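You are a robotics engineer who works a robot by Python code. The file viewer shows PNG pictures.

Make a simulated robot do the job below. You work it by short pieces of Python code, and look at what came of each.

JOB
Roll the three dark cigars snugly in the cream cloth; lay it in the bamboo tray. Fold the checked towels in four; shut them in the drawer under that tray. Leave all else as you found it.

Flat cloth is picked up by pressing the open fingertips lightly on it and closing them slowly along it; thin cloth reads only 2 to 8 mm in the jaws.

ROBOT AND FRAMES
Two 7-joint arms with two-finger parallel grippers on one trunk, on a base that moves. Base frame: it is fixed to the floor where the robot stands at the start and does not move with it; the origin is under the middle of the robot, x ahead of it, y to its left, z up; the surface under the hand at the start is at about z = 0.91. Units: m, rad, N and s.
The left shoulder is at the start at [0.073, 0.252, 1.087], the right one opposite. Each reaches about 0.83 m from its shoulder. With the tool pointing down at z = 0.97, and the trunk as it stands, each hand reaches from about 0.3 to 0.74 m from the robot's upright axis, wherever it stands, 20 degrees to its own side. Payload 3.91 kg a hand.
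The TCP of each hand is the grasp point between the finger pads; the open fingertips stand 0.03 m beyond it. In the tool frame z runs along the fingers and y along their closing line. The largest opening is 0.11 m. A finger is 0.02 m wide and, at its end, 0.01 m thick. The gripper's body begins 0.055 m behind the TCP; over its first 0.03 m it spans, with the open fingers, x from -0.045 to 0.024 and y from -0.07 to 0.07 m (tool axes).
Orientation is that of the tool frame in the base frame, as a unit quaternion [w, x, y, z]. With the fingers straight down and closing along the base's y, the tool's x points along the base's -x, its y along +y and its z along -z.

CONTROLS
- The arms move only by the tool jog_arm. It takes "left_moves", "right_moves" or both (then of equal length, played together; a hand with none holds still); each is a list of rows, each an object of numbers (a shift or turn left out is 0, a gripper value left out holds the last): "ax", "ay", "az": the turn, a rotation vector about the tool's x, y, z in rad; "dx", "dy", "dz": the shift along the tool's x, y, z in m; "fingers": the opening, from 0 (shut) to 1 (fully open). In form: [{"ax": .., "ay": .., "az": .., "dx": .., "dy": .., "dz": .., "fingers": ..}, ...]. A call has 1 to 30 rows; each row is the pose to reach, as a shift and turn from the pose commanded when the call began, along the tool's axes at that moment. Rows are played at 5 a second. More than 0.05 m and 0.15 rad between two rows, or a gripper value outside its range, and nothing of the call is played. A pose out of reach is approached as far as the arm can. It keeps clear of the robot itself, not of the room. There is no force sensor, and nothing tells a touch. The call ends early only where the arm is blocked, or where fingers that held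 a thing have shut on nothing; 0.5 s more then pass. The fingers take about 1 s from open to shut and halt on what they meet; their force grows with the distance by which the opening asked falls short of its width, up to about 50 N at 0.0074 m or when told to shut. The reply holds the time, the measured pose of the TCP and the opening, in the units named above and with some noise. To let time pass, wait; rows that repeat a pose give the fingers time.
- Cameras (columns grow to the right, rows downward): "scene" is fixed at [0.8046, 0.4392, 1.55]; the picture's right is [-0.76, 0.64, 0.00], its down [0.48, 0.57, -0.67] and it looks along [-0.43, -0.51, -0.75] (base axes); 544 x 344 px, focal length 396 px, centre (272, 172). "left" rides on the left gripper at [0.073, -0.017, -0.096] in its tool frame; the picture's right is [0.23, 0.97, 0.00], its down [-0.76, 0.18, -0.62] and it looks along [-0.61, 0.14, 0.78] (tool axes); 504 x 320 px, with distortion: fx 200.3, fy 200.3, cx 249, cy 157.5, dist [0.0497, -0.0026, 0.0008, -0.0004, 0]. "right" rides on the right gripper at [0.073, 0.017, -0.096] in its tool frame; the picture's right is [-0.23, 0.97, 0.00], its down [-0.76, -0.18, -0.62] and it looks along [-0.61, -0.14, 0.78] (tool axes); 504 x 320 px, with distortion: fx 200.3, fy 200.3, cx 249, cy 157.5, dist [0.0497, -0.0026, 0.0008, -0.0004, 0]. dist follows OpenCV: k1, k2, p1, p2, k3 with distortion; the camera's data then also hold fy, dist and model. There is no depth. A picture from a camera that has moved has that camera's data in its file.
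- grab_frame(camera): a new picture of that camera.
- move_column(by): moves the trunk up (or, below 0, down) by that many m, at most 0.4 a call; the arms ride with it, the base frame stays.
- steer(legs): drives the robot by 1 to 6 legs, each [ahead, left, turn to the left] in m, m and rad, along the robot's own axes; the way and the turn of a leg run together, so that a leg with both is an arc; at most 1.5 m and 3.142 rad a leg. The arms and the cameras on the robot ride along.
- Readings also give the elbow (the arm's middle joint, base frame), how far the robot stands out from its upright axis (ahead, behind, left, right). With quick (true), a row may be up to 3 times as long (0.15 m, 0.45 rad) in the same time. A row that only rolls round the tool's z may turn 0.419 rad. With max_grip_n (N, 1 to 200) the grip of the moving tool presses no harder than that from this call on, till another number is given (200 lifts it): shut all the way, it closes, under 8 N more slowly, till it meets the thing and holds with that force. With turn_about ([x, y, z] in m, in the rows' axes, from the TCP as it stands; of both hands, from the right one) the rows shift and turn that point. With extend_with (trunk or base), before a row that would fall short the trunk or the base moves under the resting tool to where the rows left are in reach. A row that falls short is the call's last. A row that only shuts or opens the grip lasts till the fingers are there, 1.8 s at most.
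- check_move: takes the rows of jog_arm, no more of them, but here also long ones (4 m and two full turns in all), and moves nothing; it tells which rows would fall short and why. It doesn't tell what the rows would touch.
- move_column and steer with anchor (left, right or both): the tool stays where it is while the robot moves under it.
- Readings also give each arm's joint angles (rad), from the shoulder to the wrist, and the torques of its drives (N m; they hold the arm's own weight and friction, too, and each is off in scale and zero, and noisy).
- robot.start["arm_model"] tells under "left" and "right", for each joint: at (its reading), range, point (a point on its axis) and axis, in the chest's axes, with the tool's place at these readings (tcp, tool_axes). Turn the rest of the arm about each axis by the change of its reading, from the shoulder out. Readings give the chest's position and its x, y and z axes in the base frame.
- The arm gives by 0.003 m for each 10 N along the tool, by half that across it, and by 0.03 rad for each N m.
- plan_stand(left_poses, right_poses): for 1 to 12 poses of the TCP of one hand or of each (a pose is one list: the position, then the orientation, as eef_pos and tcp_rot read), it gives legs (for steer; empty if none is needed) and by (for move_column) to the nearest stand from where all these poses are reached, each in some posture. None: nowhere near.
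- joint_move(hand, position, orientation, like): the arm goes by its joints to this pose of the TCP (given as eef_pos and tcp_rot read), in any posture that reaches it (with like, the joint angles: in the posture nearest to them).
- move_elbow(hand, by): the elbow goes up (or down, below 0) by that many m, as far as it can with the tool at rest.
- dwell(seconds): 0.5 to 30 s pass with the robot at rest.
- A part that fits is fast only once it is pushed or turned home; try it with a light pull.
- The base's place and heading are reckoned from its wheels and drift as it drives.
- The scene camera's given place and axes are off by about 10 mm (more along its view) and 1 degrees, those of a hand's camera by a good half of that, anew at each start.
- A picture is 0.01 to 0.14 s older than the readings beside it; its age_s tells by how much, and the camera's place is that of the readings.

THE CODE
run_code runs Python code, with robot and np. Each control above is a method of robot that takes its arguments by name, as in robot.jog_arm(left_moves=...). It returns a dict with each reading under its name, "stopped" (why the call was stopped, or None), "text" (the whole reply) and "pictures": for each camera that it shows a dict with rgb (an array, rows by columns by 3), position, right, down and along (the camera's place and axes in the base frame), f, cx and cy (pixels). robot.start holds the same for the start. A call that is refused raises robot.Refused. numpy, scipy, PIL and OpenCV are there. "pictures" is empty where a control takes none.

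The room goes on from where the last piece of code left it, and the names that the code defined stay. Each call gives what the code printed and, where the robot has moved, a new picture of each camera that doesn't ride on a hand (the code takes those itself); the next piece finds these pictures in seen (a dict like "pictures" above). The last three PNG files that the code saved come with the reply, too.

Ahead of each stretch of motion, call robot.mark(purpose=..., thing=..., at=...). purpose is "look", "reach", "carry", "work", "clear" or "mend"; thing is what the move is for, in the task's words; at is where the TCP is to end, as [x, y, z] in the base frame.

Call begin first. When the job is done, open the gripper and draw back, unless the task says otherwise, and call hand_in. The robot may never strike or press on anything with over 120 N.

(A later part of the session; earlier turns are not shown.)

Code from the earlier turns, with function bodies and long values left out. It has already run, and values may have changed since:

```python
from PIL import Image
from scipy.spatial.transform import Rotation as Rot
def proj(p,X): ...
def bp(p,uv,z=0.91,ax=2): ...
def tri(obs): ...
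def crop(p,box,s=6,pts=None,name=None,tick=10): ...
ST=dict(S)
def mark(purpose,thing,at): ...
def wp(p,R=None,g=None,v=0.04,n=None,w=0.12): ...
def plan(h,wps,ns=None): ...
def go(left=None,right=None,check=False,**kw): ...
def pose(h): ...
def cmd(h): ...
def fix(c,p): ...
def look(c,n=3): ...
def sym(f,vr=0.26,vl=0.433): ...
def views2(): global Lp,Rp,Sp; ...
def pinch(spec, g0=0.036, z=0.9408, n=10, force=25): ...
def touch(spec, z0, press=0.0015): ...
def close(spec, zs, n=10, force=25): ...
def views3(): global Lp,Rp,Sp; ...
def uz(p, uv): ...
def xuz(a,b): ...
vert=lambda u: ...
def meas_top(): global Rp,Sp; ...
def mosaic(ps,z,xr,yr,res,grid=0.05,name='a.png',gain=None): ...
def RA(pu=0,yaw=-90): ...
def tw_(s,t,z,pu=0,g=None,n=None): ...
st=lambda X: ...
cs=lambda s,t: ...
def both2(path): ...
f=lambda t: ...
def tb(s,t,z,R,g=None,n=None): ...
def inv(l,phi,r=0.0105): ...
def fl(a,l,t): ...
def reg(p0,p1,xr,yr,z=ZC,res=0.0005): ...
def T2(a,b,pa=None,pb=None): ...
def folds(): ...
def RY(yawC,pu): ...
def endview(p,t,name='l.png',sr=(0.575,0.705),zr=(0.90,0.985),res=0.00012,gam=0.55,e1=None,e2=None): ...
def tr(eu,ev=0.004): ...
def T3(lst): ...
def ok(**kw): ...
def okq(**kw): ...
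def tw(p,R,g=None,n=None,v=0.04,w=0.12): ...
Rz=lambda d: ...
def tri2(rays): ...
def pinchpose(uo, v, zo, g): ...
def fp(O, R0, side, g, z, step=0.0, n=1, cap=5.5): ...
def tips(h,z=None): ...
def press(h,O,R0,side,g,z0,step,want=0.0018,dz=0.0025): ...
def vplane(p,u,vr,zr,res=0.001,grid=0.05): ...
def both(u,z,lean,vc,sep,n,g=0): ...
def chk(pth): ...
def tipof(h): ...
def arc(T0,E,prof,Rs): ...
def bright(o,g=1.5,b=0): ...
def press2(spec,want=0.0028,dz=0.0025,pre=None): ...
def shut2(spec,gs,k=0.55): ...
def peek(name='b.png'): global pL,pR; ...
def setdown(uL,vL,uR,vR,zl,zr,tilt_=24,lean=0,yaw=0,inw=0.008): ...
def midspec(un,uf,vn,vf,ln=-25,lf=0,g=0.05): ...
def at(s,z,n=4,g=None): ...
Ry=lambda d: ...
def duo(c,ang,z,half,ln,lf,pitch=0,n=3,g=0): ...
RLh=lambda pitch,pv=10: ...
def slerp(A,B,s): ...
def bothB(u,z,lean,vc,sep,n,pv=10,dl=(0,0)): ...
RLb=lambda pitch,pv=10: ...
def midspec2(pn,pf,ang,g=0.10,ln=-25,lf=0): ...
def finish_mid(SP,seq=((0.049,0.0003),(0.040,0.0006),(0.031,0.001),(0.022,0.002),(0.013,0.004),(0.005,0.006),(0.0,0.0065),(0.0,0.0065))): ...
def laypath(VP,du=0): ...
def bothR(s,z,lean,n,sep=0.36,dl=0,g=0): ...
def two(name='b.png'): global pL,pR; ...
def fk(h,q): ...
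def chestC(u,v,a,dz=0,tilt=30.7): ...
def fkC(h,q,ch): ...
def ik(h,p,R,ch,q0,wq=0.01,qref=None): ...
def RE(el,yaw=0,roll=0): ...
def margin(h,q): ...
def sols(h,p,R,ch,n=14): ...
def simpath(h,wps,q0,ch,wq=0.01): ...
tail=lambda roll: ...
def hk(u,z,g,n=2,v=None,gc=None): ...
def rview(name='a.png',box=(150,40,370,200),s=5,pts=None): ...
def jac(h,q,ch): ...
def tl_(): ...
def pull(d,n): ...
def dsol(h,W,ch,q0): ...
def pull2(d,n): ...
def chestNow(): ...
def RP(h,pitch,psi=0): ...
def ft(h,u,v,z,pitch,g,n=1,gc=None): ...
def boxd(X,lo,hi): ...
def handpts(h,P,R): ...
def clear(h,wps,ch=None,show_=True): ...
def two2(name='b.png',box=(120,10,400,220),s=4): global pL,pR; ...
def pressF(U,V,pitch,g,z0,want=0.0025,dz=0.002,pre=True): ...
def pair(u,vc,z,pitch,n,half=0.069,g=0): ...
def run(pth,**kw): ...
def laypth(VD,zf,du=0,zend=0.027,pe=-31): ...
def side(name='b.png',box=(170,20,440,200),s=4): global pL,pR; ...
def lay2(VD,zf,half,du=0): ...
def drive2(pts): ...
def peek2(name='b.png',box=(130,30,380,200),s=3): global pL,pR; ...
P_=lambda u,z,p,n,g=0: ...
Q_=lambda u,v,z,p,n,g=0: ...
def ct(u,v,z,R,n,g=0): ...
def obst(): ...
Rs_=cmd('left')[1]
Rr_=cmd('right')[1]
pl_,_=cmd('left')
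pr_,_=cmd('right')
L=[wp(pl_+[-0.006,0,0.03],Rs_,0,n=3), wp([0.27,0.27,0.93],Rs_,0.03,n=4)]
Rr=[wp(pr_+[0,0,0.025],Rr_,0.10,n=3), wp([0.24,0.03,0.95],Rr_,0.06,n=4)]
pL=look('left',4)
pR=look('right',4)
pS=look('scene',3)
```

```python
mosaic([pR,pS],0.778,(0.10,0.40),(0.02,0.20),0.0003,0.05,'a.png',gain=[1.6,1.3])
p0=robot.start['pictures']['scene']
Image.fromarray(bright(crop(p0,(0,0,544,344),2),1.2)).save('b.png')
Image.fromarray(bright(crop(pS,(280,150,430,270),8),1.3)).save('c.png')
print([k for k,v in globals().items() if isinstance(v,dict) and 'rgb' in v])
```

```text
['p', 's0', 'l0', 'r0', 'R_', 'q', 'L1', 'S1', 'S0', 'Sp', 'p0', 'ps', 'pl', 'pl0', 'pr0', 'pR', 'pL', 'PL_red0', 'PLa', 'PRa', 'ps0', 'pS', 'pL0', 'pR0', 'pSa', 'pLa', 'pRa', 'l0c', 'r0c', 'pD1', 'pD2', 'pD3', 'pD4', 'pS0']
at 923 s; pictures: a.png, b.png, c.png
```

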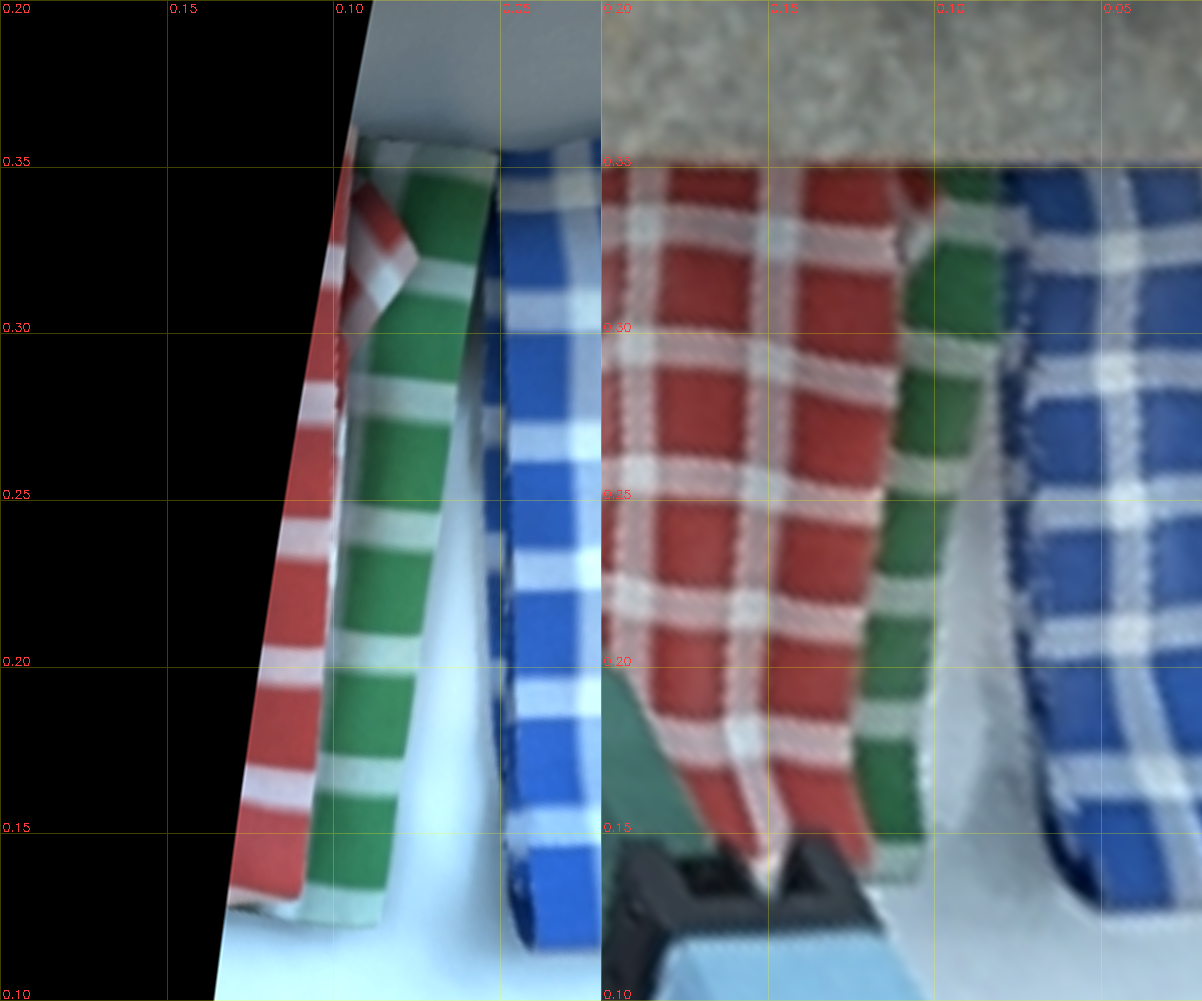

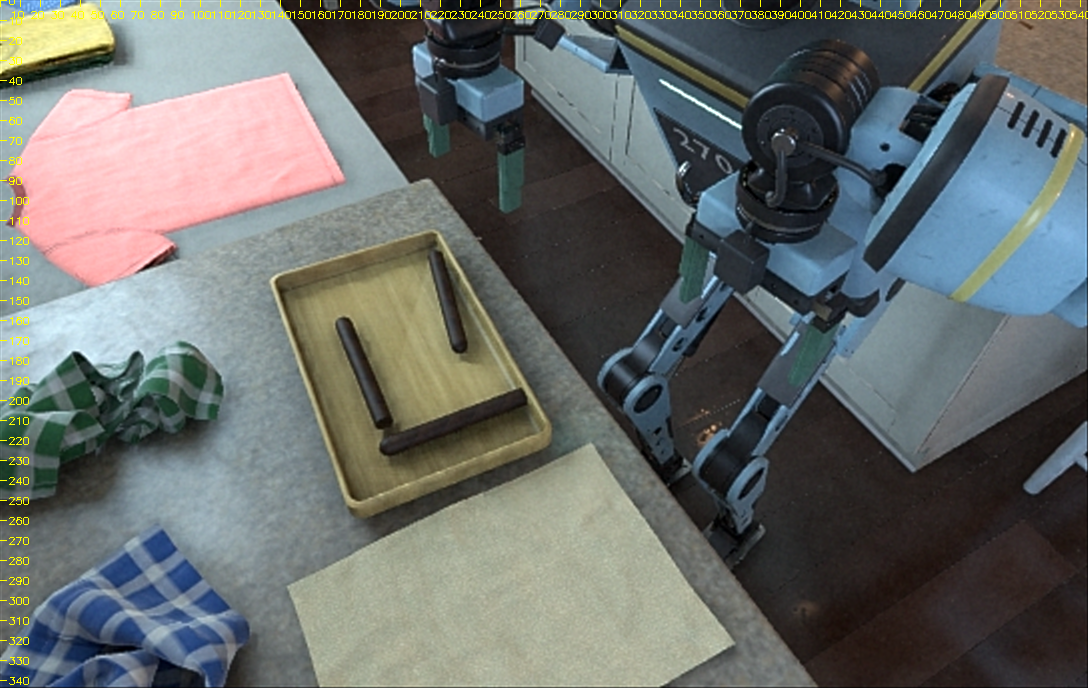

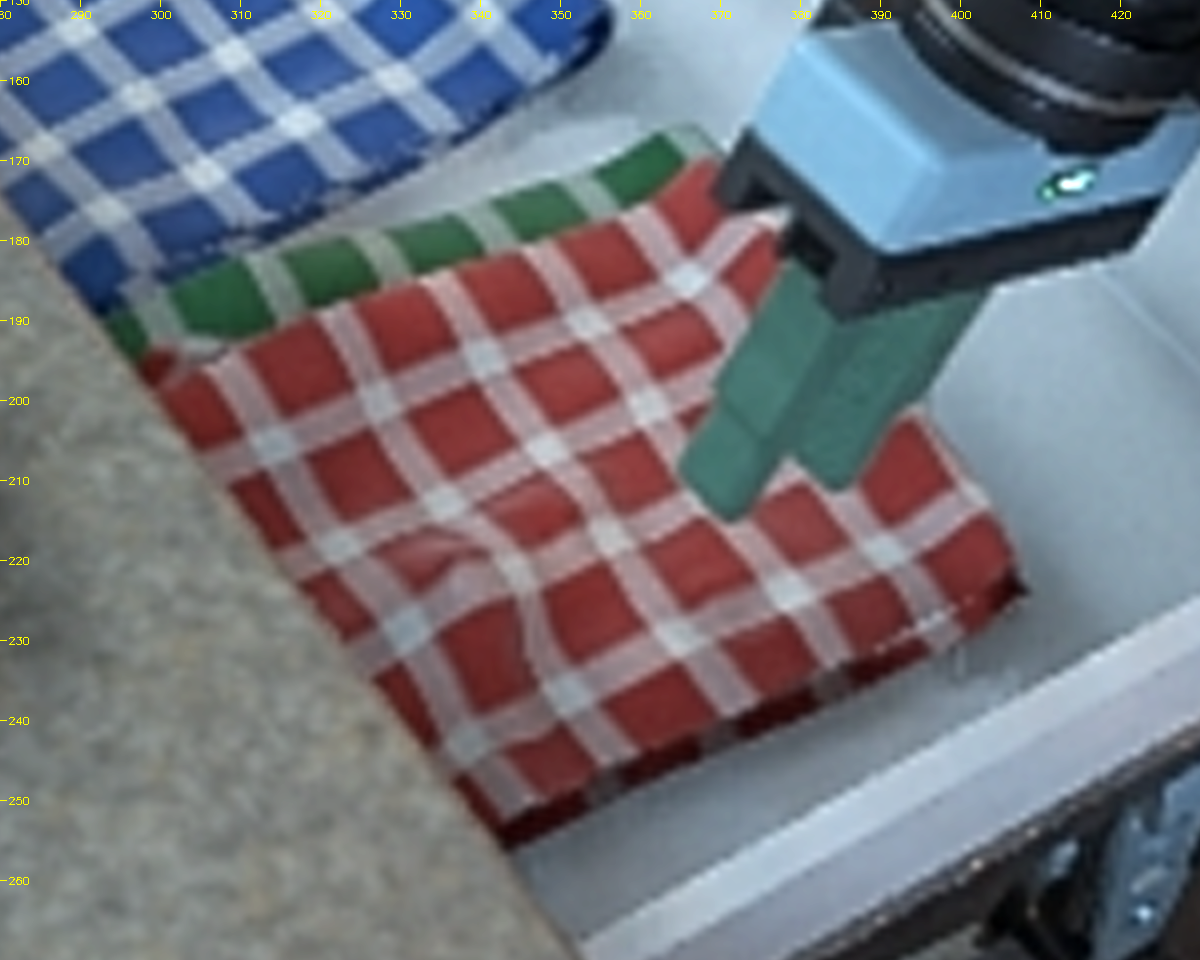

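```python
Rq=RE(-75,0,0); print(np.round(Rq,3))
A=[tw([0.285,0.045,0.835],Rq,0.045)]
print(okq(right=A)); clear('right',A); print(len(plan('right',A)[0]))
B=A+[tw([0.345,0.10,0.78],Rq,0.045)]
print(okq(right=B)); clear('right',B)
print(ST['right_joint angles'],ST["right joints allow a turn about the tool's z of"] if "right joints allow a turn about the tool's z of" in ST else None)
```

```text
[[-0.966  0.     0.259]
 [-0.     1.     0.   ]
 [-0.259  0.    -0.966]]
OK
right 13 {}
13
OK
right 16 {('counter', 'hand'): (0.039, 15)}
[1.353, 0.99, -1.374, 1.88, -1.789, 1.438, -0.771] [3.84, -2.269]
at 923 s; pictures: scene
```

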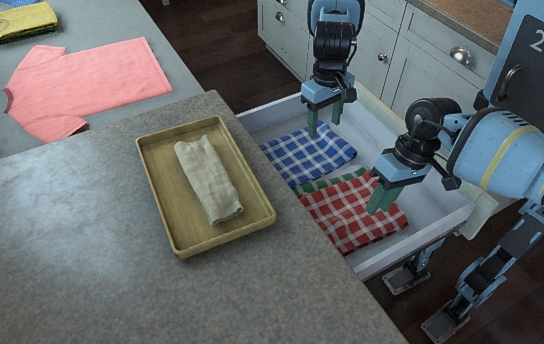

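```python
mark('mend','red checked towel',[0.285,0.045,0.864])
go(right=A)
pA=look('right',5); pLa=look('left',4)
Image.fromarray(bright(crop(pA,(0,0,504,320),2),1.5)).save('b.png')
Image.fromarray(bright(crop(pA,(100,40,300,200),6),1.6)).save('a.png')
print(pA['position'])
```

```text
[0.182  0.0652 0.9317]
at 927 s; pictures: scene, b.png, a.png
```

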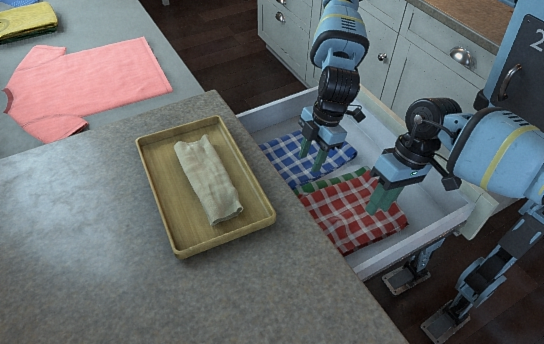

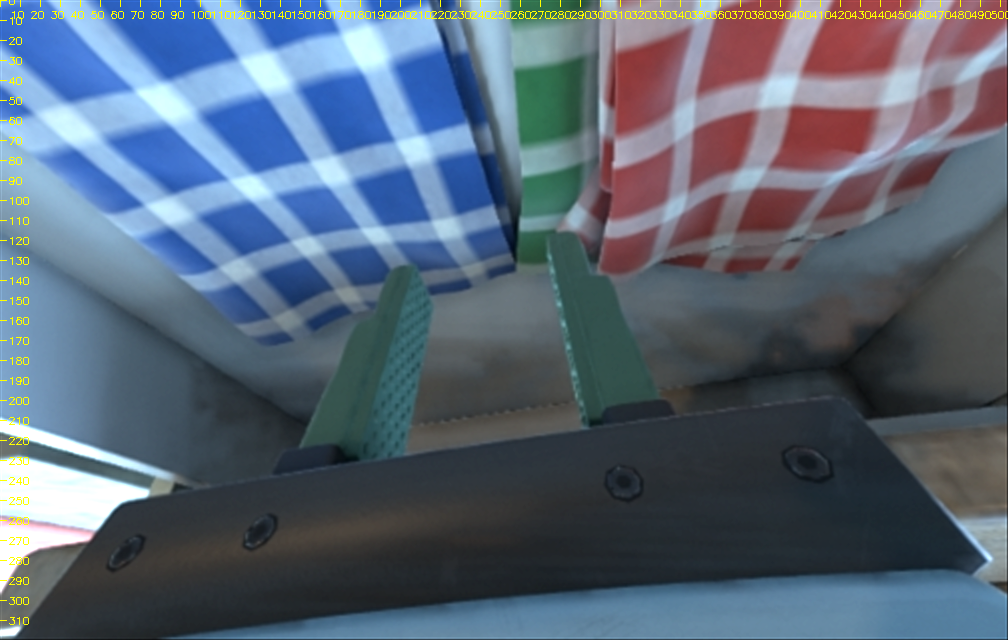

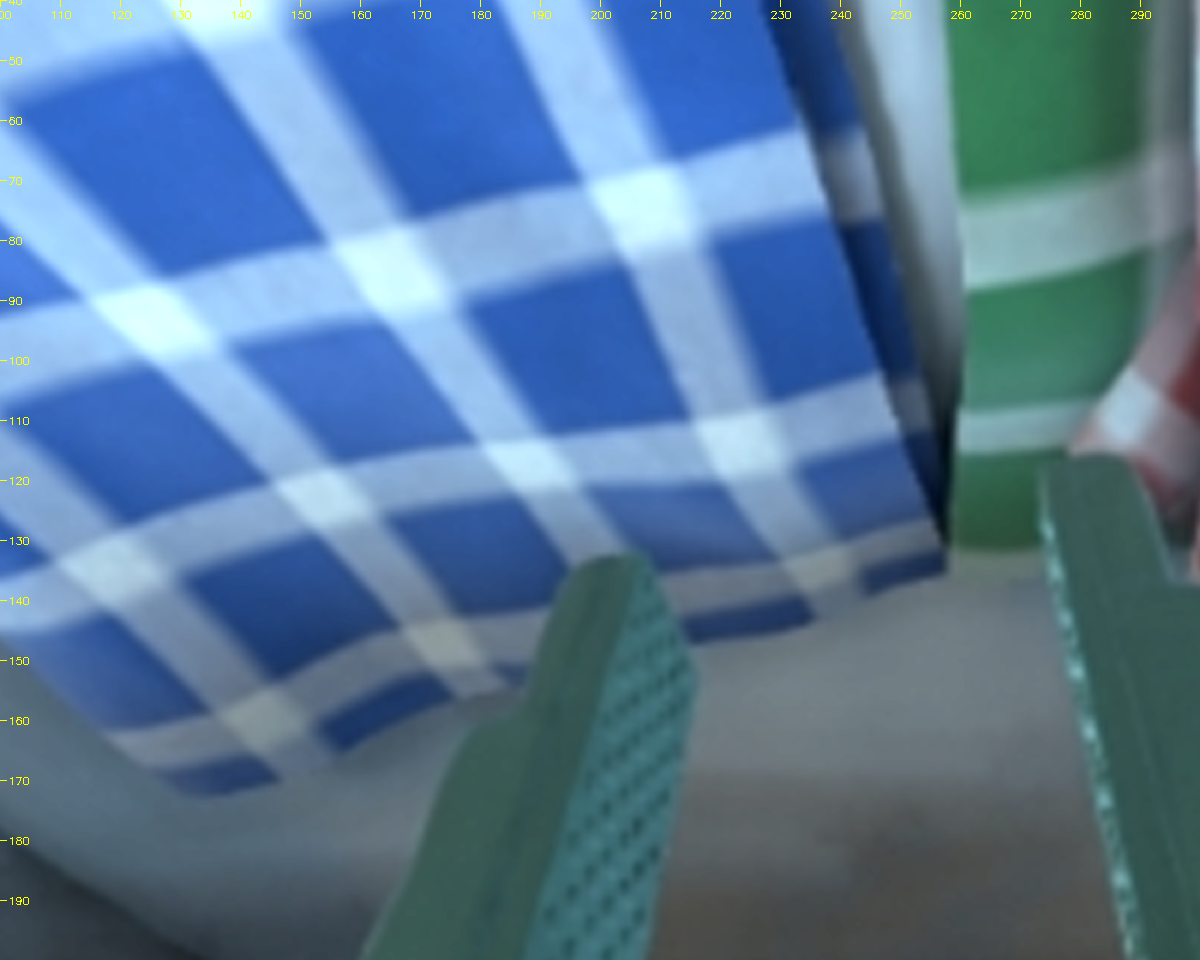

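```python
Image.fromarray(bright(crop(pA,(260,20,420,150),8),1.6)).save('a.png')
Image.fromarray(bright(crop(pR,(220,0,370,60),8),1.6)).save('b.png')
Image.fromarray(bright(crop(pLa,(150,60,310,200),7),1.25)).save('c.png')
print(pR['position'],pLa['position'])
```

```text
[0.2518 0.0994 1.0449] [0.2114 0.3405 1.0129]
at 927 s; pictures: a.png, b.png, c.png
```

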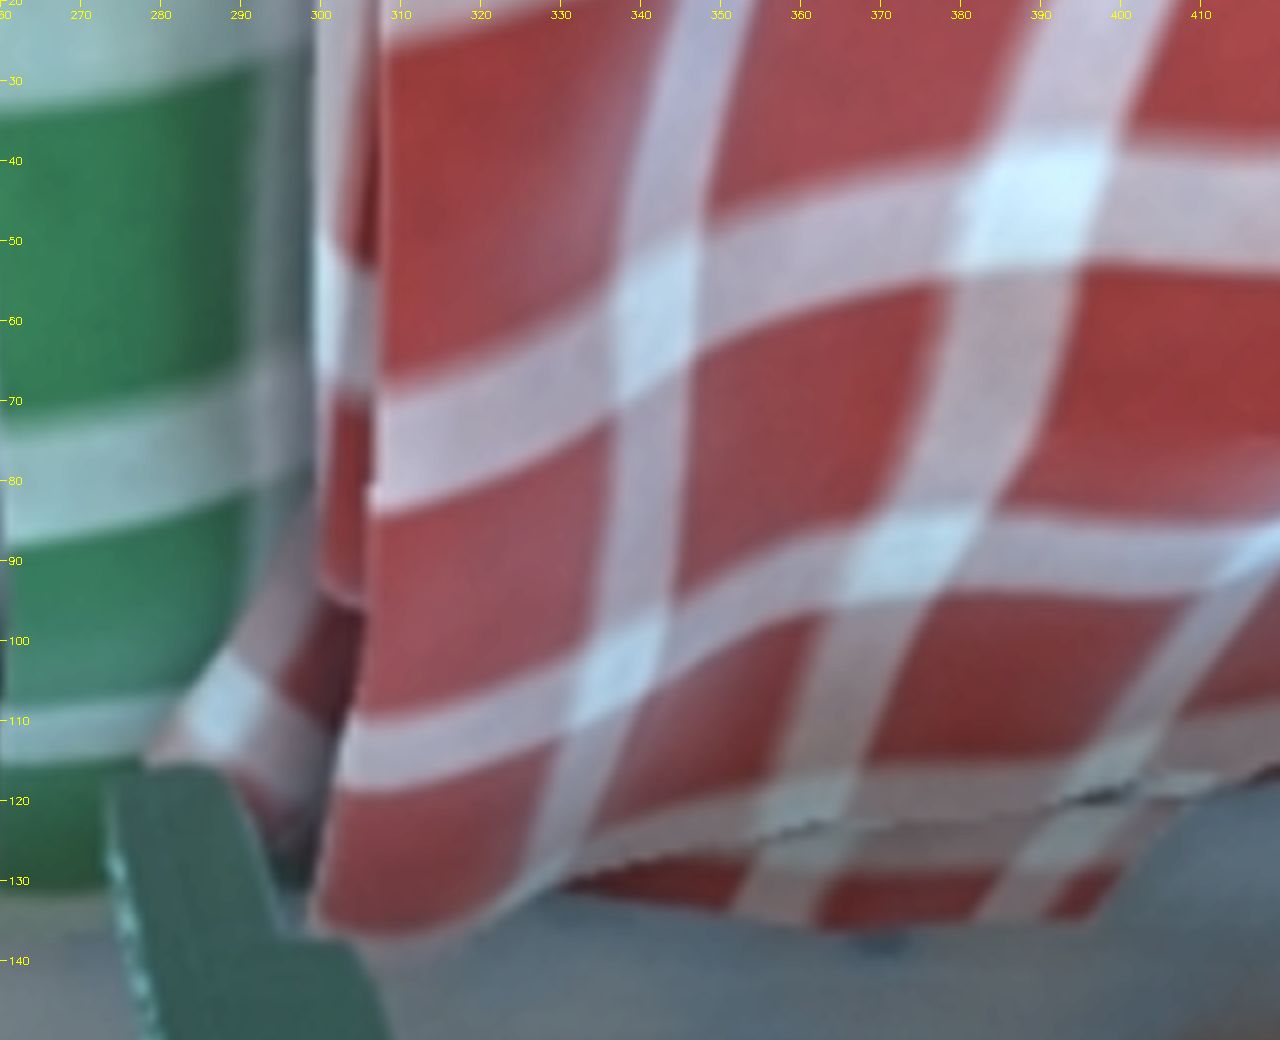

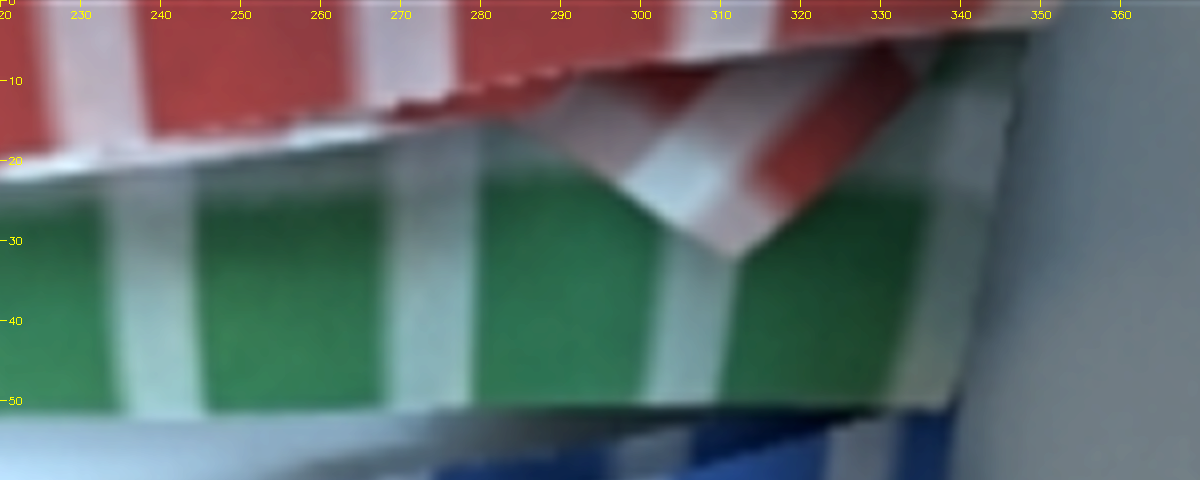

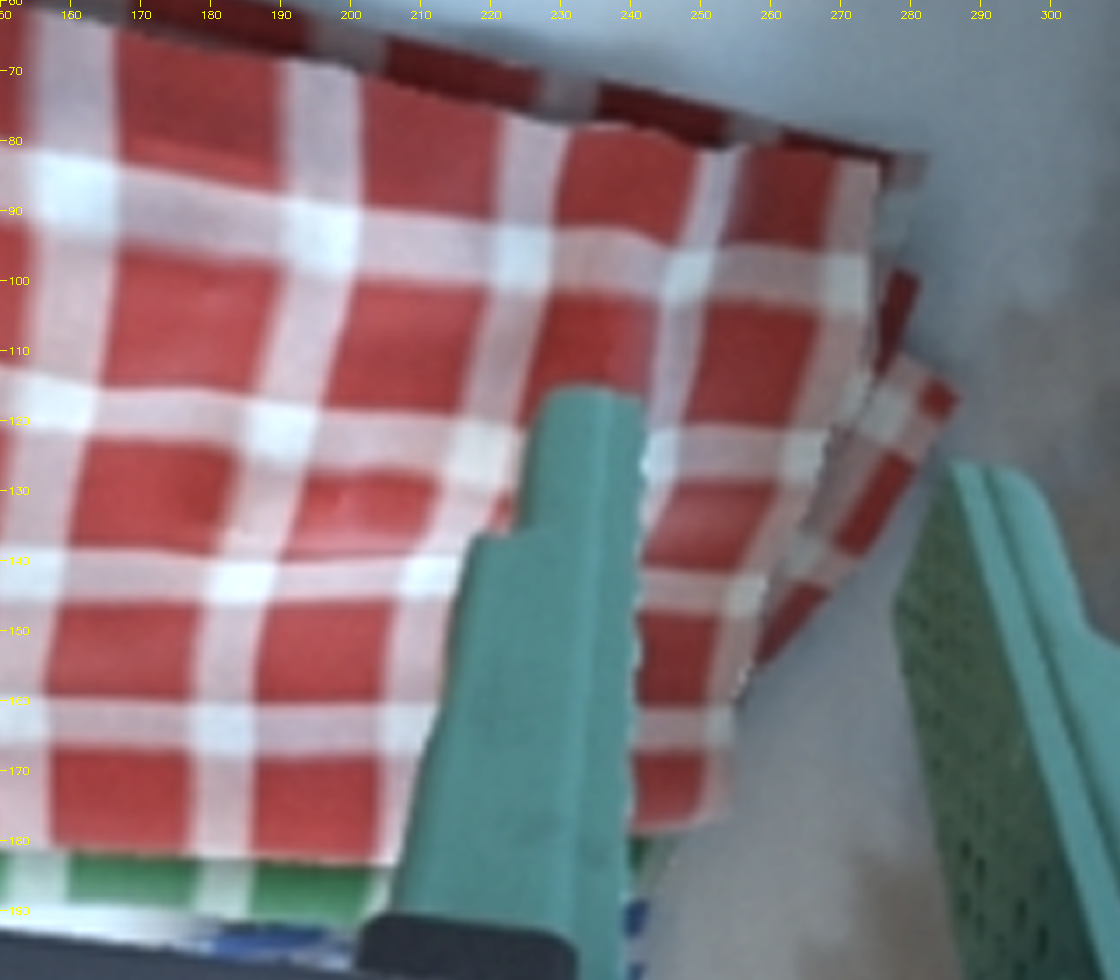

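```python
def T2(nm,*obs):
    X,e=tri(list(obs)); print(nm,np.round(X,4),e); return X
T2('bottom crest corner',(pR,(311.5,32)),(pA,(278,115.5)))
T2('bottom corner white sq',(pR,(304.5,23)),(pA,(288,107.5)))
T2('top crest stripe1 near',(pR,(304.3,7.5)),(pA,(304,109.5)))
T2('top crest stripe1 far',(pR,(316.3,6.3)),(pA,(302.3,118.5)))
T2('top crest stripe2 near',(pR,(264,13.5)),(pA,(307.3,68.5)))
T2('top crest stripe2 far',(pR,(277,12)),(pA,(306.5,84.3)))
T2('top crest end stripe',(pR,(342.5,3.5)),(pA,(299.5,134.5)))
T2('green edge stripe1 near',(pR,(300.5,50.5)),(pA,(259.5,108.5)))
T2('green edge stripe1 far',(pR,(309.7,50.3)),(pA,(259.2,115.3)))
T2('green edge stripe2 near',(pR,(268,50.8)),(pA,(260.5,72.5)))
T2('green edge stripe2 far',(pR,(279,50.7)),(pA,(260.5,88)))
T2('green in stripe2 far',(pR,(279.8,21)),(pA,(290.5,81.5)))
T2('green far corner',(pR,(330.5,50.5)),(pA,(258,131.5)))
T2('L3 corner',(pLa,(287,117)),(pA,(397,135)))
T2('top crest corner',(pLa,(250,178)),(pA,(299.5,134.5)))
T2('x s1-l2',(pLa,(212,143)),(pA,(389,46)))
T2('x s2-l1',(pLa,(208.5,163.5)),(pA,(342,60)))
Image.fromarray(bright(crop(pA,(400,30,504,130),8),1.8)).save('a.png')
```

```text
bottom crest corner [0.3215 0.0748 0.7807] [0.0002, 0.0002]
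bottom corner white sq [0.3135 0.0847 0.7816] [0.0002, 0.0002]
top crest stripe1 near [0.3109 0.0977 0.7916] [0.0001, 0.0001]
top crest stripe1 far [0.3231 0.0965 0.7901] [0.0001, 0.0001]
top crest stripe2 near [0.2707 0.0995 0.7934] [0.0003, 0.0003]
top crest stripe2 far [0.2835 0.0988 0.7941] [0.0001, 0.0001]
top crest end stripe [0.35   0.0942 0.7859] [0.0001, 0.0001]
green edge stripe1 near [0.31   0.0585 0.7781] [0.0002, 0.0002]
green edge stripe1 far [0.3215 0.0564 0.7746] [0.0001, 0.0001]
green edge stripe2 near [0.2721 0.0653 0.7814] [0.0001, 0.0001]
green edge stripe2 far [0.2845 0.0633 0.7833] [0.0002, 0.0002]
green in stripe2 far [0.2881 0.0898 0.7786] [0.0009, 0.0009]
green far corner [0.3466 0.0511 0.7723] [0.0005, 0.0005]
L3 corner [0.4032 0.216  0.7679] [0.0028, 0.0028]
top crest corner [0.3609 0.0962 0.7762] [0.0002, 0.0002]
x s1-l2 [0.285  0.1698 0.7673] [0.0011, 0.0011]
x s2-l1 [0.2831 0.1327 0.7714] [0.0018, 0.0018]
at 927 s; pictures: a.png
```

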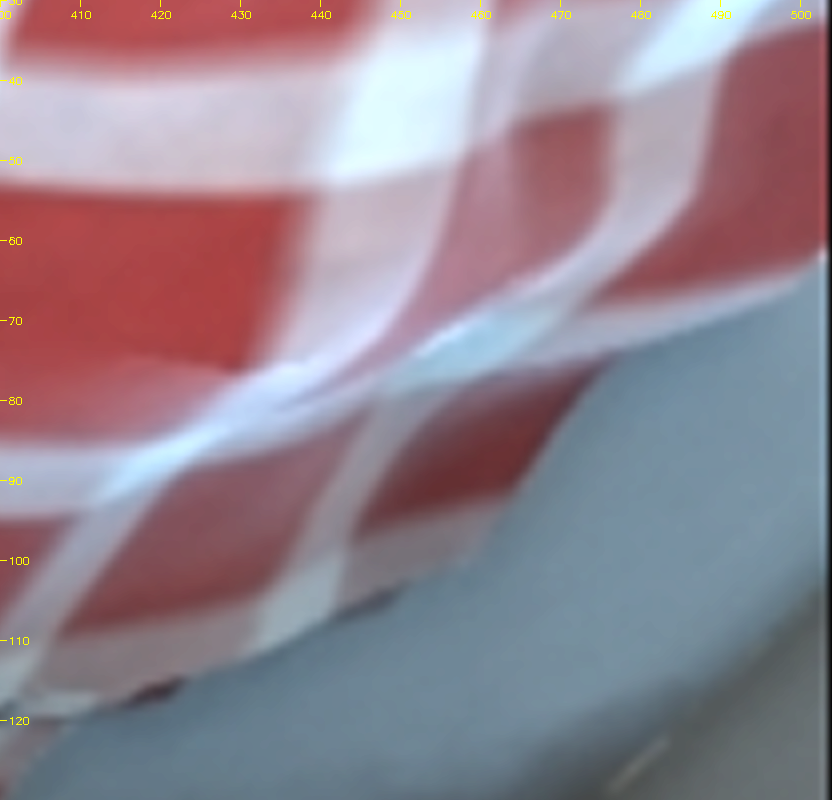

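```python
def Rx(d): return Rot.from_euler('x',d,degrees=True).as_matrix()
Rp=Rx(20)@RE(-73,0,0)
def qt(Q,R,g,n=None):
    c=np.array(Q,float)+g/2*R[:,1]-0.01*R[:,0]
    return tw(c,R,g,n=n)
H=[qt([0.343,0.086,0.80],Rp,0.035,n=4)]
full=H+[qt([0.347,0.090,0.7745],Rp,0.035,n=3),qt([0.347,0.097,0.7745],Rp,0.0,n=3),qt([0.37,0.095,0.81],Rx(10)@RE(-58,0,0),0.0,n=4),qt([0.388,0.09,0.785],Rx(10)@RE(-55,0,0),0.0,n=4)]
print(okq(right=full)); clear('right',full)
def fcorn(h):
    P,R=pose(h); g=ST[h+'_finger_gap']; c=P+0.03*R[:,2]
    return np.array([c+s*(g/2+k)*R[:,1]+x*R[:,0] for s in(-1,1) for k in(0,0.01) for x in(0.01,-0.01)])
print(np.round(proj(pA,fcorn('right')),1))
```

```text
OK
right 18 {('counter', 'hand'): (0.021, 17), ('counter', 'arm'): (0.055, 9)}
[[208.3 132. ]
 [217.5 154.4]
 [194.6 134.8]
 [204.9 156.8]
 [272.1 118.9]
 [276.2 143.3]
 [287.2 115.7]
 [290.1 140.6]]
at 927 s; pictures: scene
```

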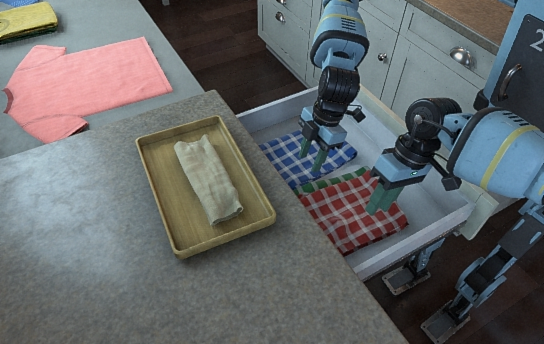

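```python
mark('mend','red checked towel',H[0]['p'])
go(right=H)
pB=look('right',5)
Image.fromarray(bright(crop(pB,(160,10,360,170),6),1.7)).save('a.png')
print(np.round(fcorn('right'),4))
print(np.round(proj(pB,[[0.35,0.0942,0.7859],[0.3231,0.0965,0.7901],[0.3215,0.0748,0.7807],[0.347,0.090,0.7745]]),1))
```

```text
[[0.3427 0.0854 0.8015]
 [0.3618 0.0834 0.8071]
 [0.3427 0.076  0.7981]
 [0.3618 0.074  0.8037]
 [0.3426 0.1178 0.8133]
 [0.3617 0.1159 0.8189]
 [0.3425 0.1272 0.8167]
 [0.3617 0.1253 0.8223]]
[[222.4 118.8]
 [214.5  91.6]
 [179.   96. ]
 [211.5 109.7]]
at 928 s; pictures: scene, a.png
```

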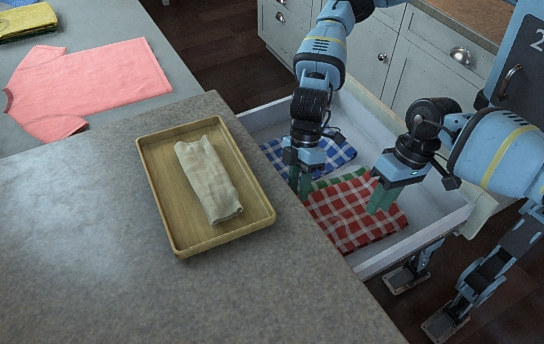

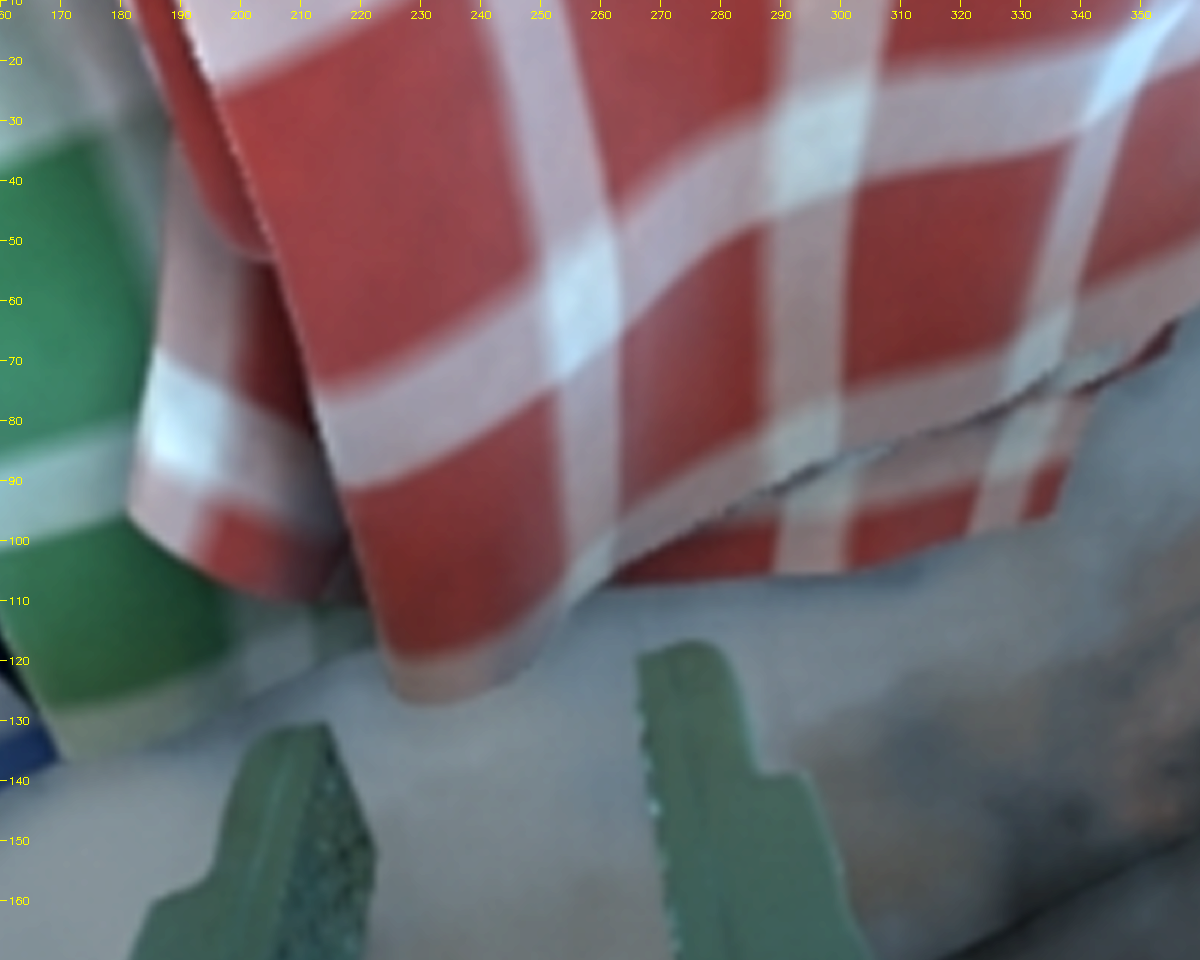

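```python
T2('top crest end stripe',(pR,(342.5,3.5)),(pA,(299.5,134.5)),(pB,(224.5,120)))
T2('top crest end',(pR,(352,2)),(pB,(226,126)))
T2('s1-l1',(pA,(338,103.5)),(pB,(256.5,61)))
T2('s1-l2',(pA,(373.5,89.5)),(pB,(295.5,34)))
T2('end-l1',(pA,(328.5,129.5)),(pB,(258,104)))
T2('end-l2',(pA,(361,119)),(pB,(294,81)))
T2('L3 corner',(pA,(397,135)),(pB,(335.5,95.5)))
T2('L3 edge l2',(pA,(356,135)),(pB,(295,105)))
T2('green end l1',(pR,(341,22)),(pB,(205,118)))
for z in (0.77,0.777): print(np.round(bp(pB,np.array([[262,108],[213,110],[222,119],[200,127]]),z),3))
```

```text
top crest end stripe [0.3499 0.0945 0.7869] [0.0005, 0.0008, 0.0011]
top crest end [0.3596 0.094  0.7846] [0.0005, 0.0005]
s1-l1 [0.3211 0.131  0.7825] [0.0001, 0.0001]
s1-l2 [0.3198 0.1642 0.7758] [0.0002, 0.0002]
end-l1 [0.3554 0.1257 0.7823] [0.0002, 0.0002]
end-l2 [0.3539 0.1605 0.7781] [0.0005, 0.0005]
L3 corner [0.3974 0.2099 0.7752] [0.0001, 0.0001]
L3 edge l2 [0.3826 0.1623 0.7756] [0.0007, 0.0007]
green end l1 [0.3565 0.0799 0.769 ] [0.0024, 0.0024]
[[0.373 0.132 0.77 ]
 [0.351 0.091 0.77 ]
 [0.364 0.095 0.77 ]
 [0.362 0.075 0.77 ]]
[[0.366 0.13  0.777]
 [0.346 0.091 0.777]
 [0.358 0.094 0.777]
 [0.355 0.076 0.777]]
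at 928 s; pictures: none, as the robot has not moved
```

```python
W=[qt([0.349,0.087,0.7775],Rp,0.032,n=3),qt([0.349,0.093,0.777],Rp,0.026,n=2),qt([0.349,0.096,0.777],Rp,0.016,n=2),qt([0.349,0.098,0.777],Rp,0.008,n=2),qt([0.349,0.099,0.777],Rp,0.0,n=2)]
mark('mend','red checked towel',W[-1]['p'])
try: go(right=W,max_grip_n=25)
except RuntimeError as e: print(e)
print(ST['right_finger_gap'],pose('right')[0]-cmd('right')[0])
pC=look('right',5)
Image.fromarray(bright(crop(pC,(160,10,360,170),6),1.7)).save('a.png')
```

```text
0.002 [-0.0006 -0.0004  0.0009]
at 931 s; pictures: scene, a.png
```

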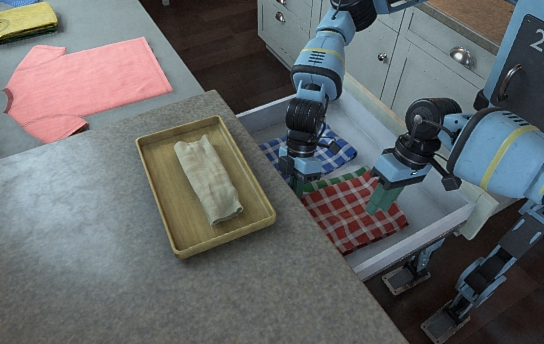

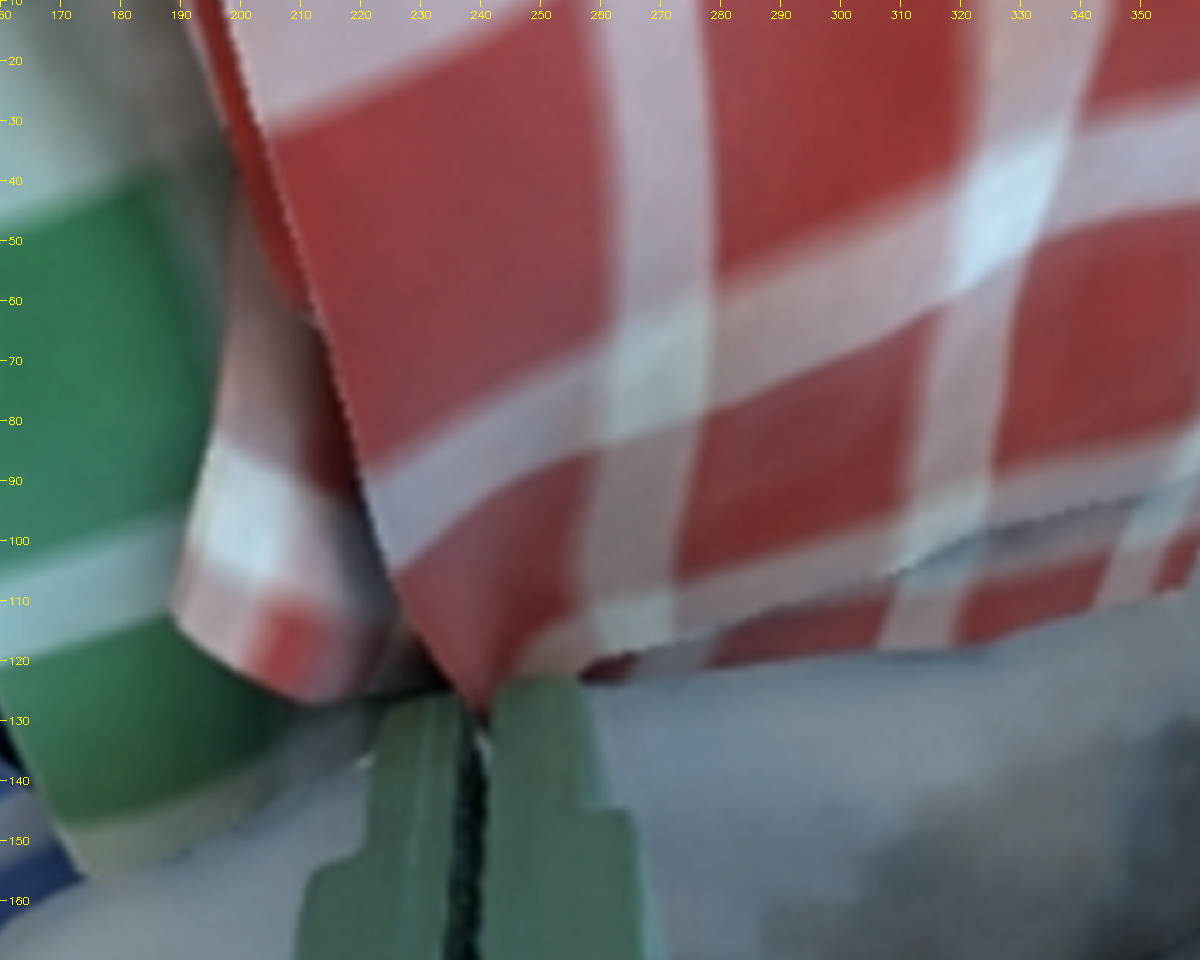

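```python
Rp2=Rx(20)@RE(-62,0,0)
W=[qt([0.350,0.098,0.792],Rx(20)@RE(-69,0,0),0,n=2),qt([0.358,0.096,0.812],Rp2,0,n=3)]
clear('right',W)
mark('mend','red checked towel',W[-1]['p'])
try: go(right=W,max_grip_n=25)
except RuntimeError as e: print(e)
print(ST['right_finger_gap'],pose('right')[0]-cmd('right')[0])
pC=look('right',5); pL2=look('left',4)
Image.fromarray(np.concatenate([bright(crop(pC,(100,0,504,190),3),1.7),bright(crop(pL2,(0,20,404,210),3),1.25)],0)).save('a.png')
```

```text
right 5 {('counter', 'hand'): (0.032, 0)}
0.002 [-0.0006  0.0004  0.0014]
at 932 s; pictures: scene, a.png
```

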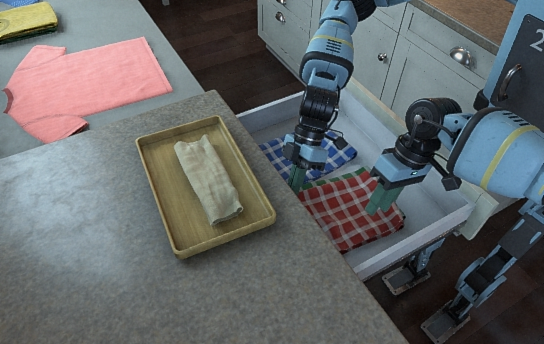

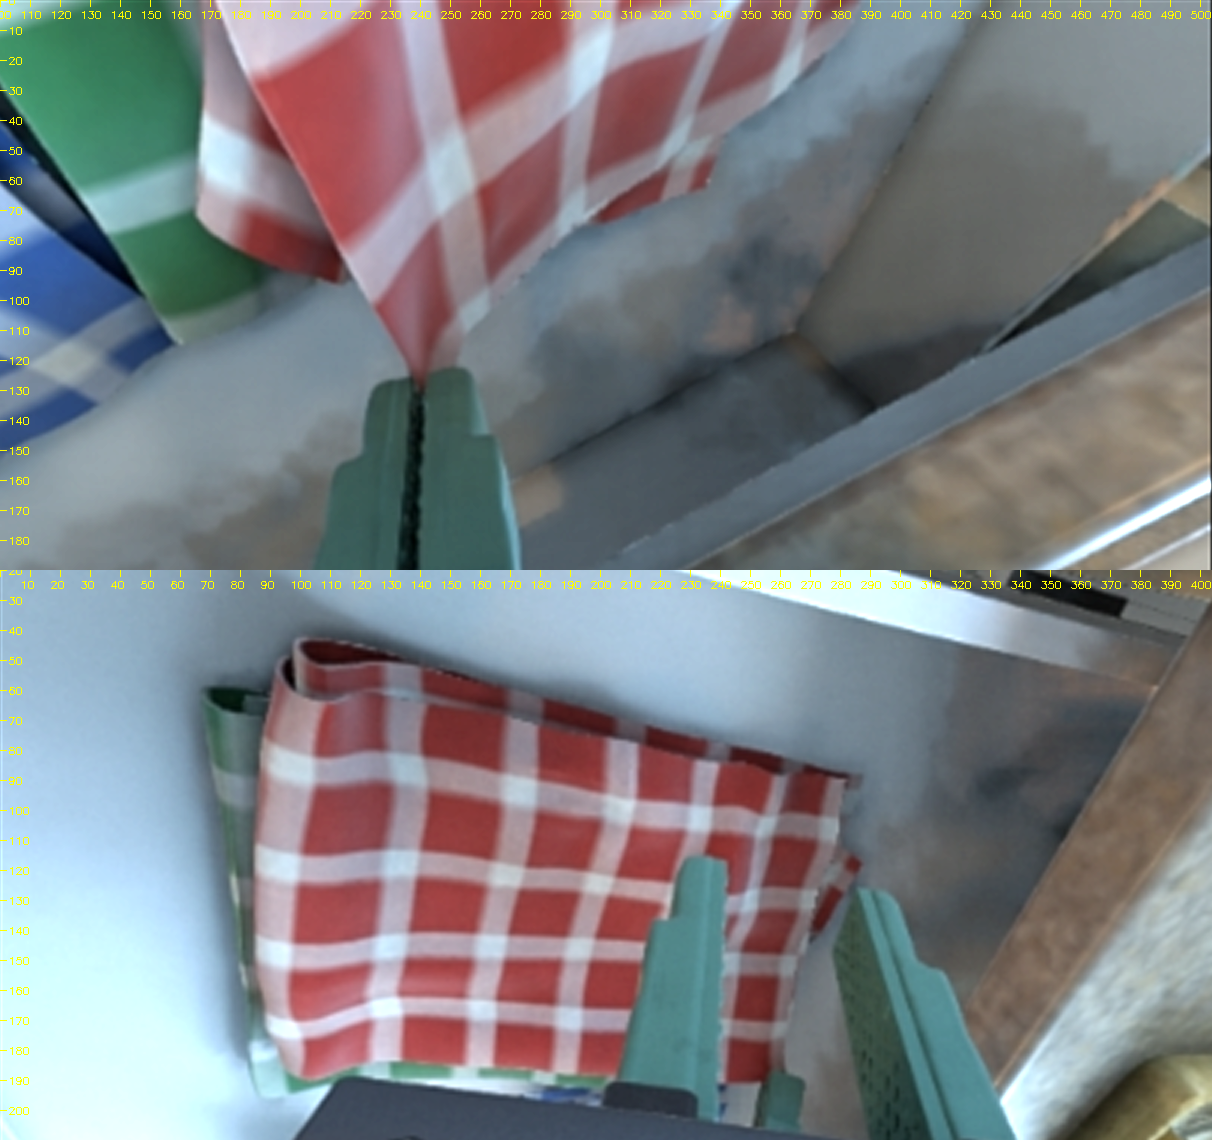

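```python
mosaic([pLa,pL2],0.77,(0.10,0.44),(0.04,0.32),0.0004,0.05,'a.png',gain=[1.2,1.2])
Image.fromarray(bright(crop(pL2,(220,60,320,200),7),1.3)).save('b.png')
```

```text
at 932 s; pictures: a.png, b.png
```

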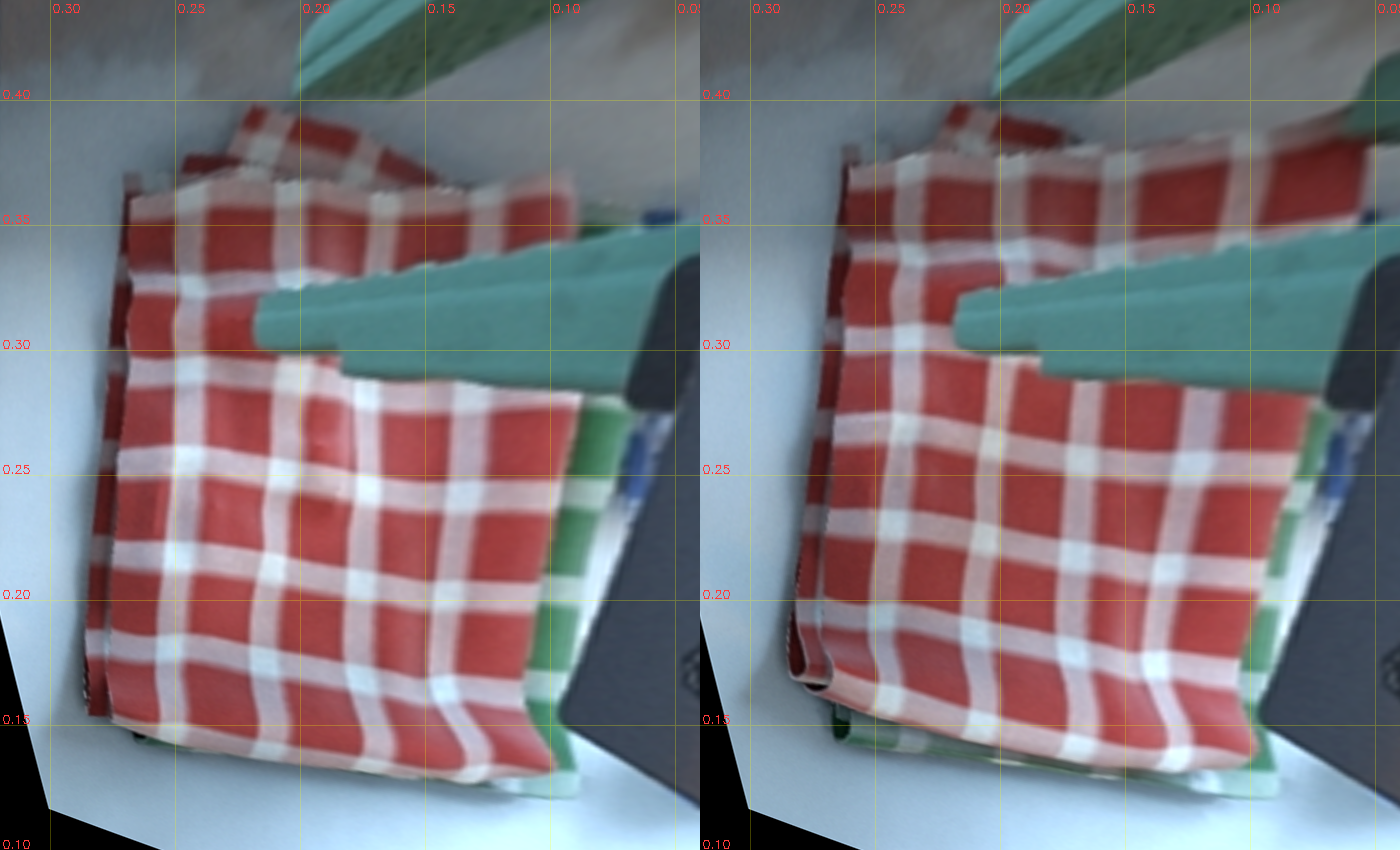

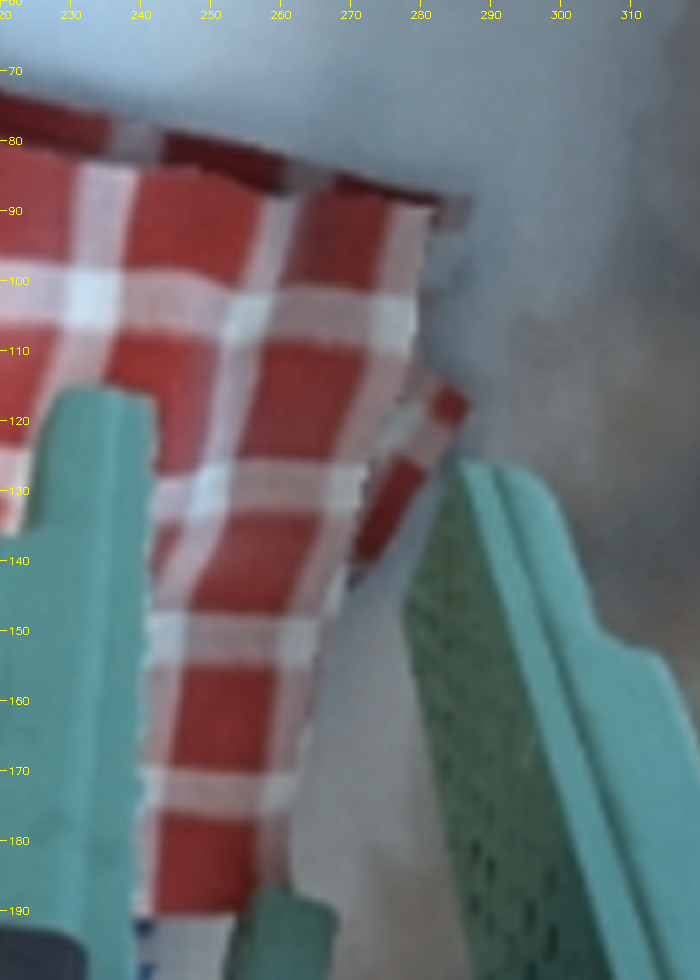

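```python
Rp3=Rx(20)@RE(-56,0,0)
W=[qt([0.375,0.097,0.806],Rp3,0,n=3),qt([0.379,0.096,0.778],Rp3,0,n=3)]
print(okq(right=W)); clear('right',W)
mark('mend','red checked towel',W[-1]['p'])
try: go(right=W,max_grip_n=25)
except RuntimeError as e: print(e)
print(ST['right_finger_gap'],pose('right')[0]-cmd('right')[0])
pC=look('right',5); pL3=look('left',4)
mosaic([pL2,pL3],0.77,(0.10,0.44),(0.04,0.32),0.0004,0.05,'a.png',gain=[1.2,1.2])
Image.fromarray(np.concatenate([bright(crop(pC,(100,0,504,190),3),1.7),bright(crop(pL3,(0,20,404,210),3),1.25)],0)).save('b.png')
```

```text
OK
right 6 {('counter', 'hand'): (0.028, 5)}
0.002 [-0.0006  0.0002  0.0011]
at 934 s; pictures: scene, a.png, b.png
```

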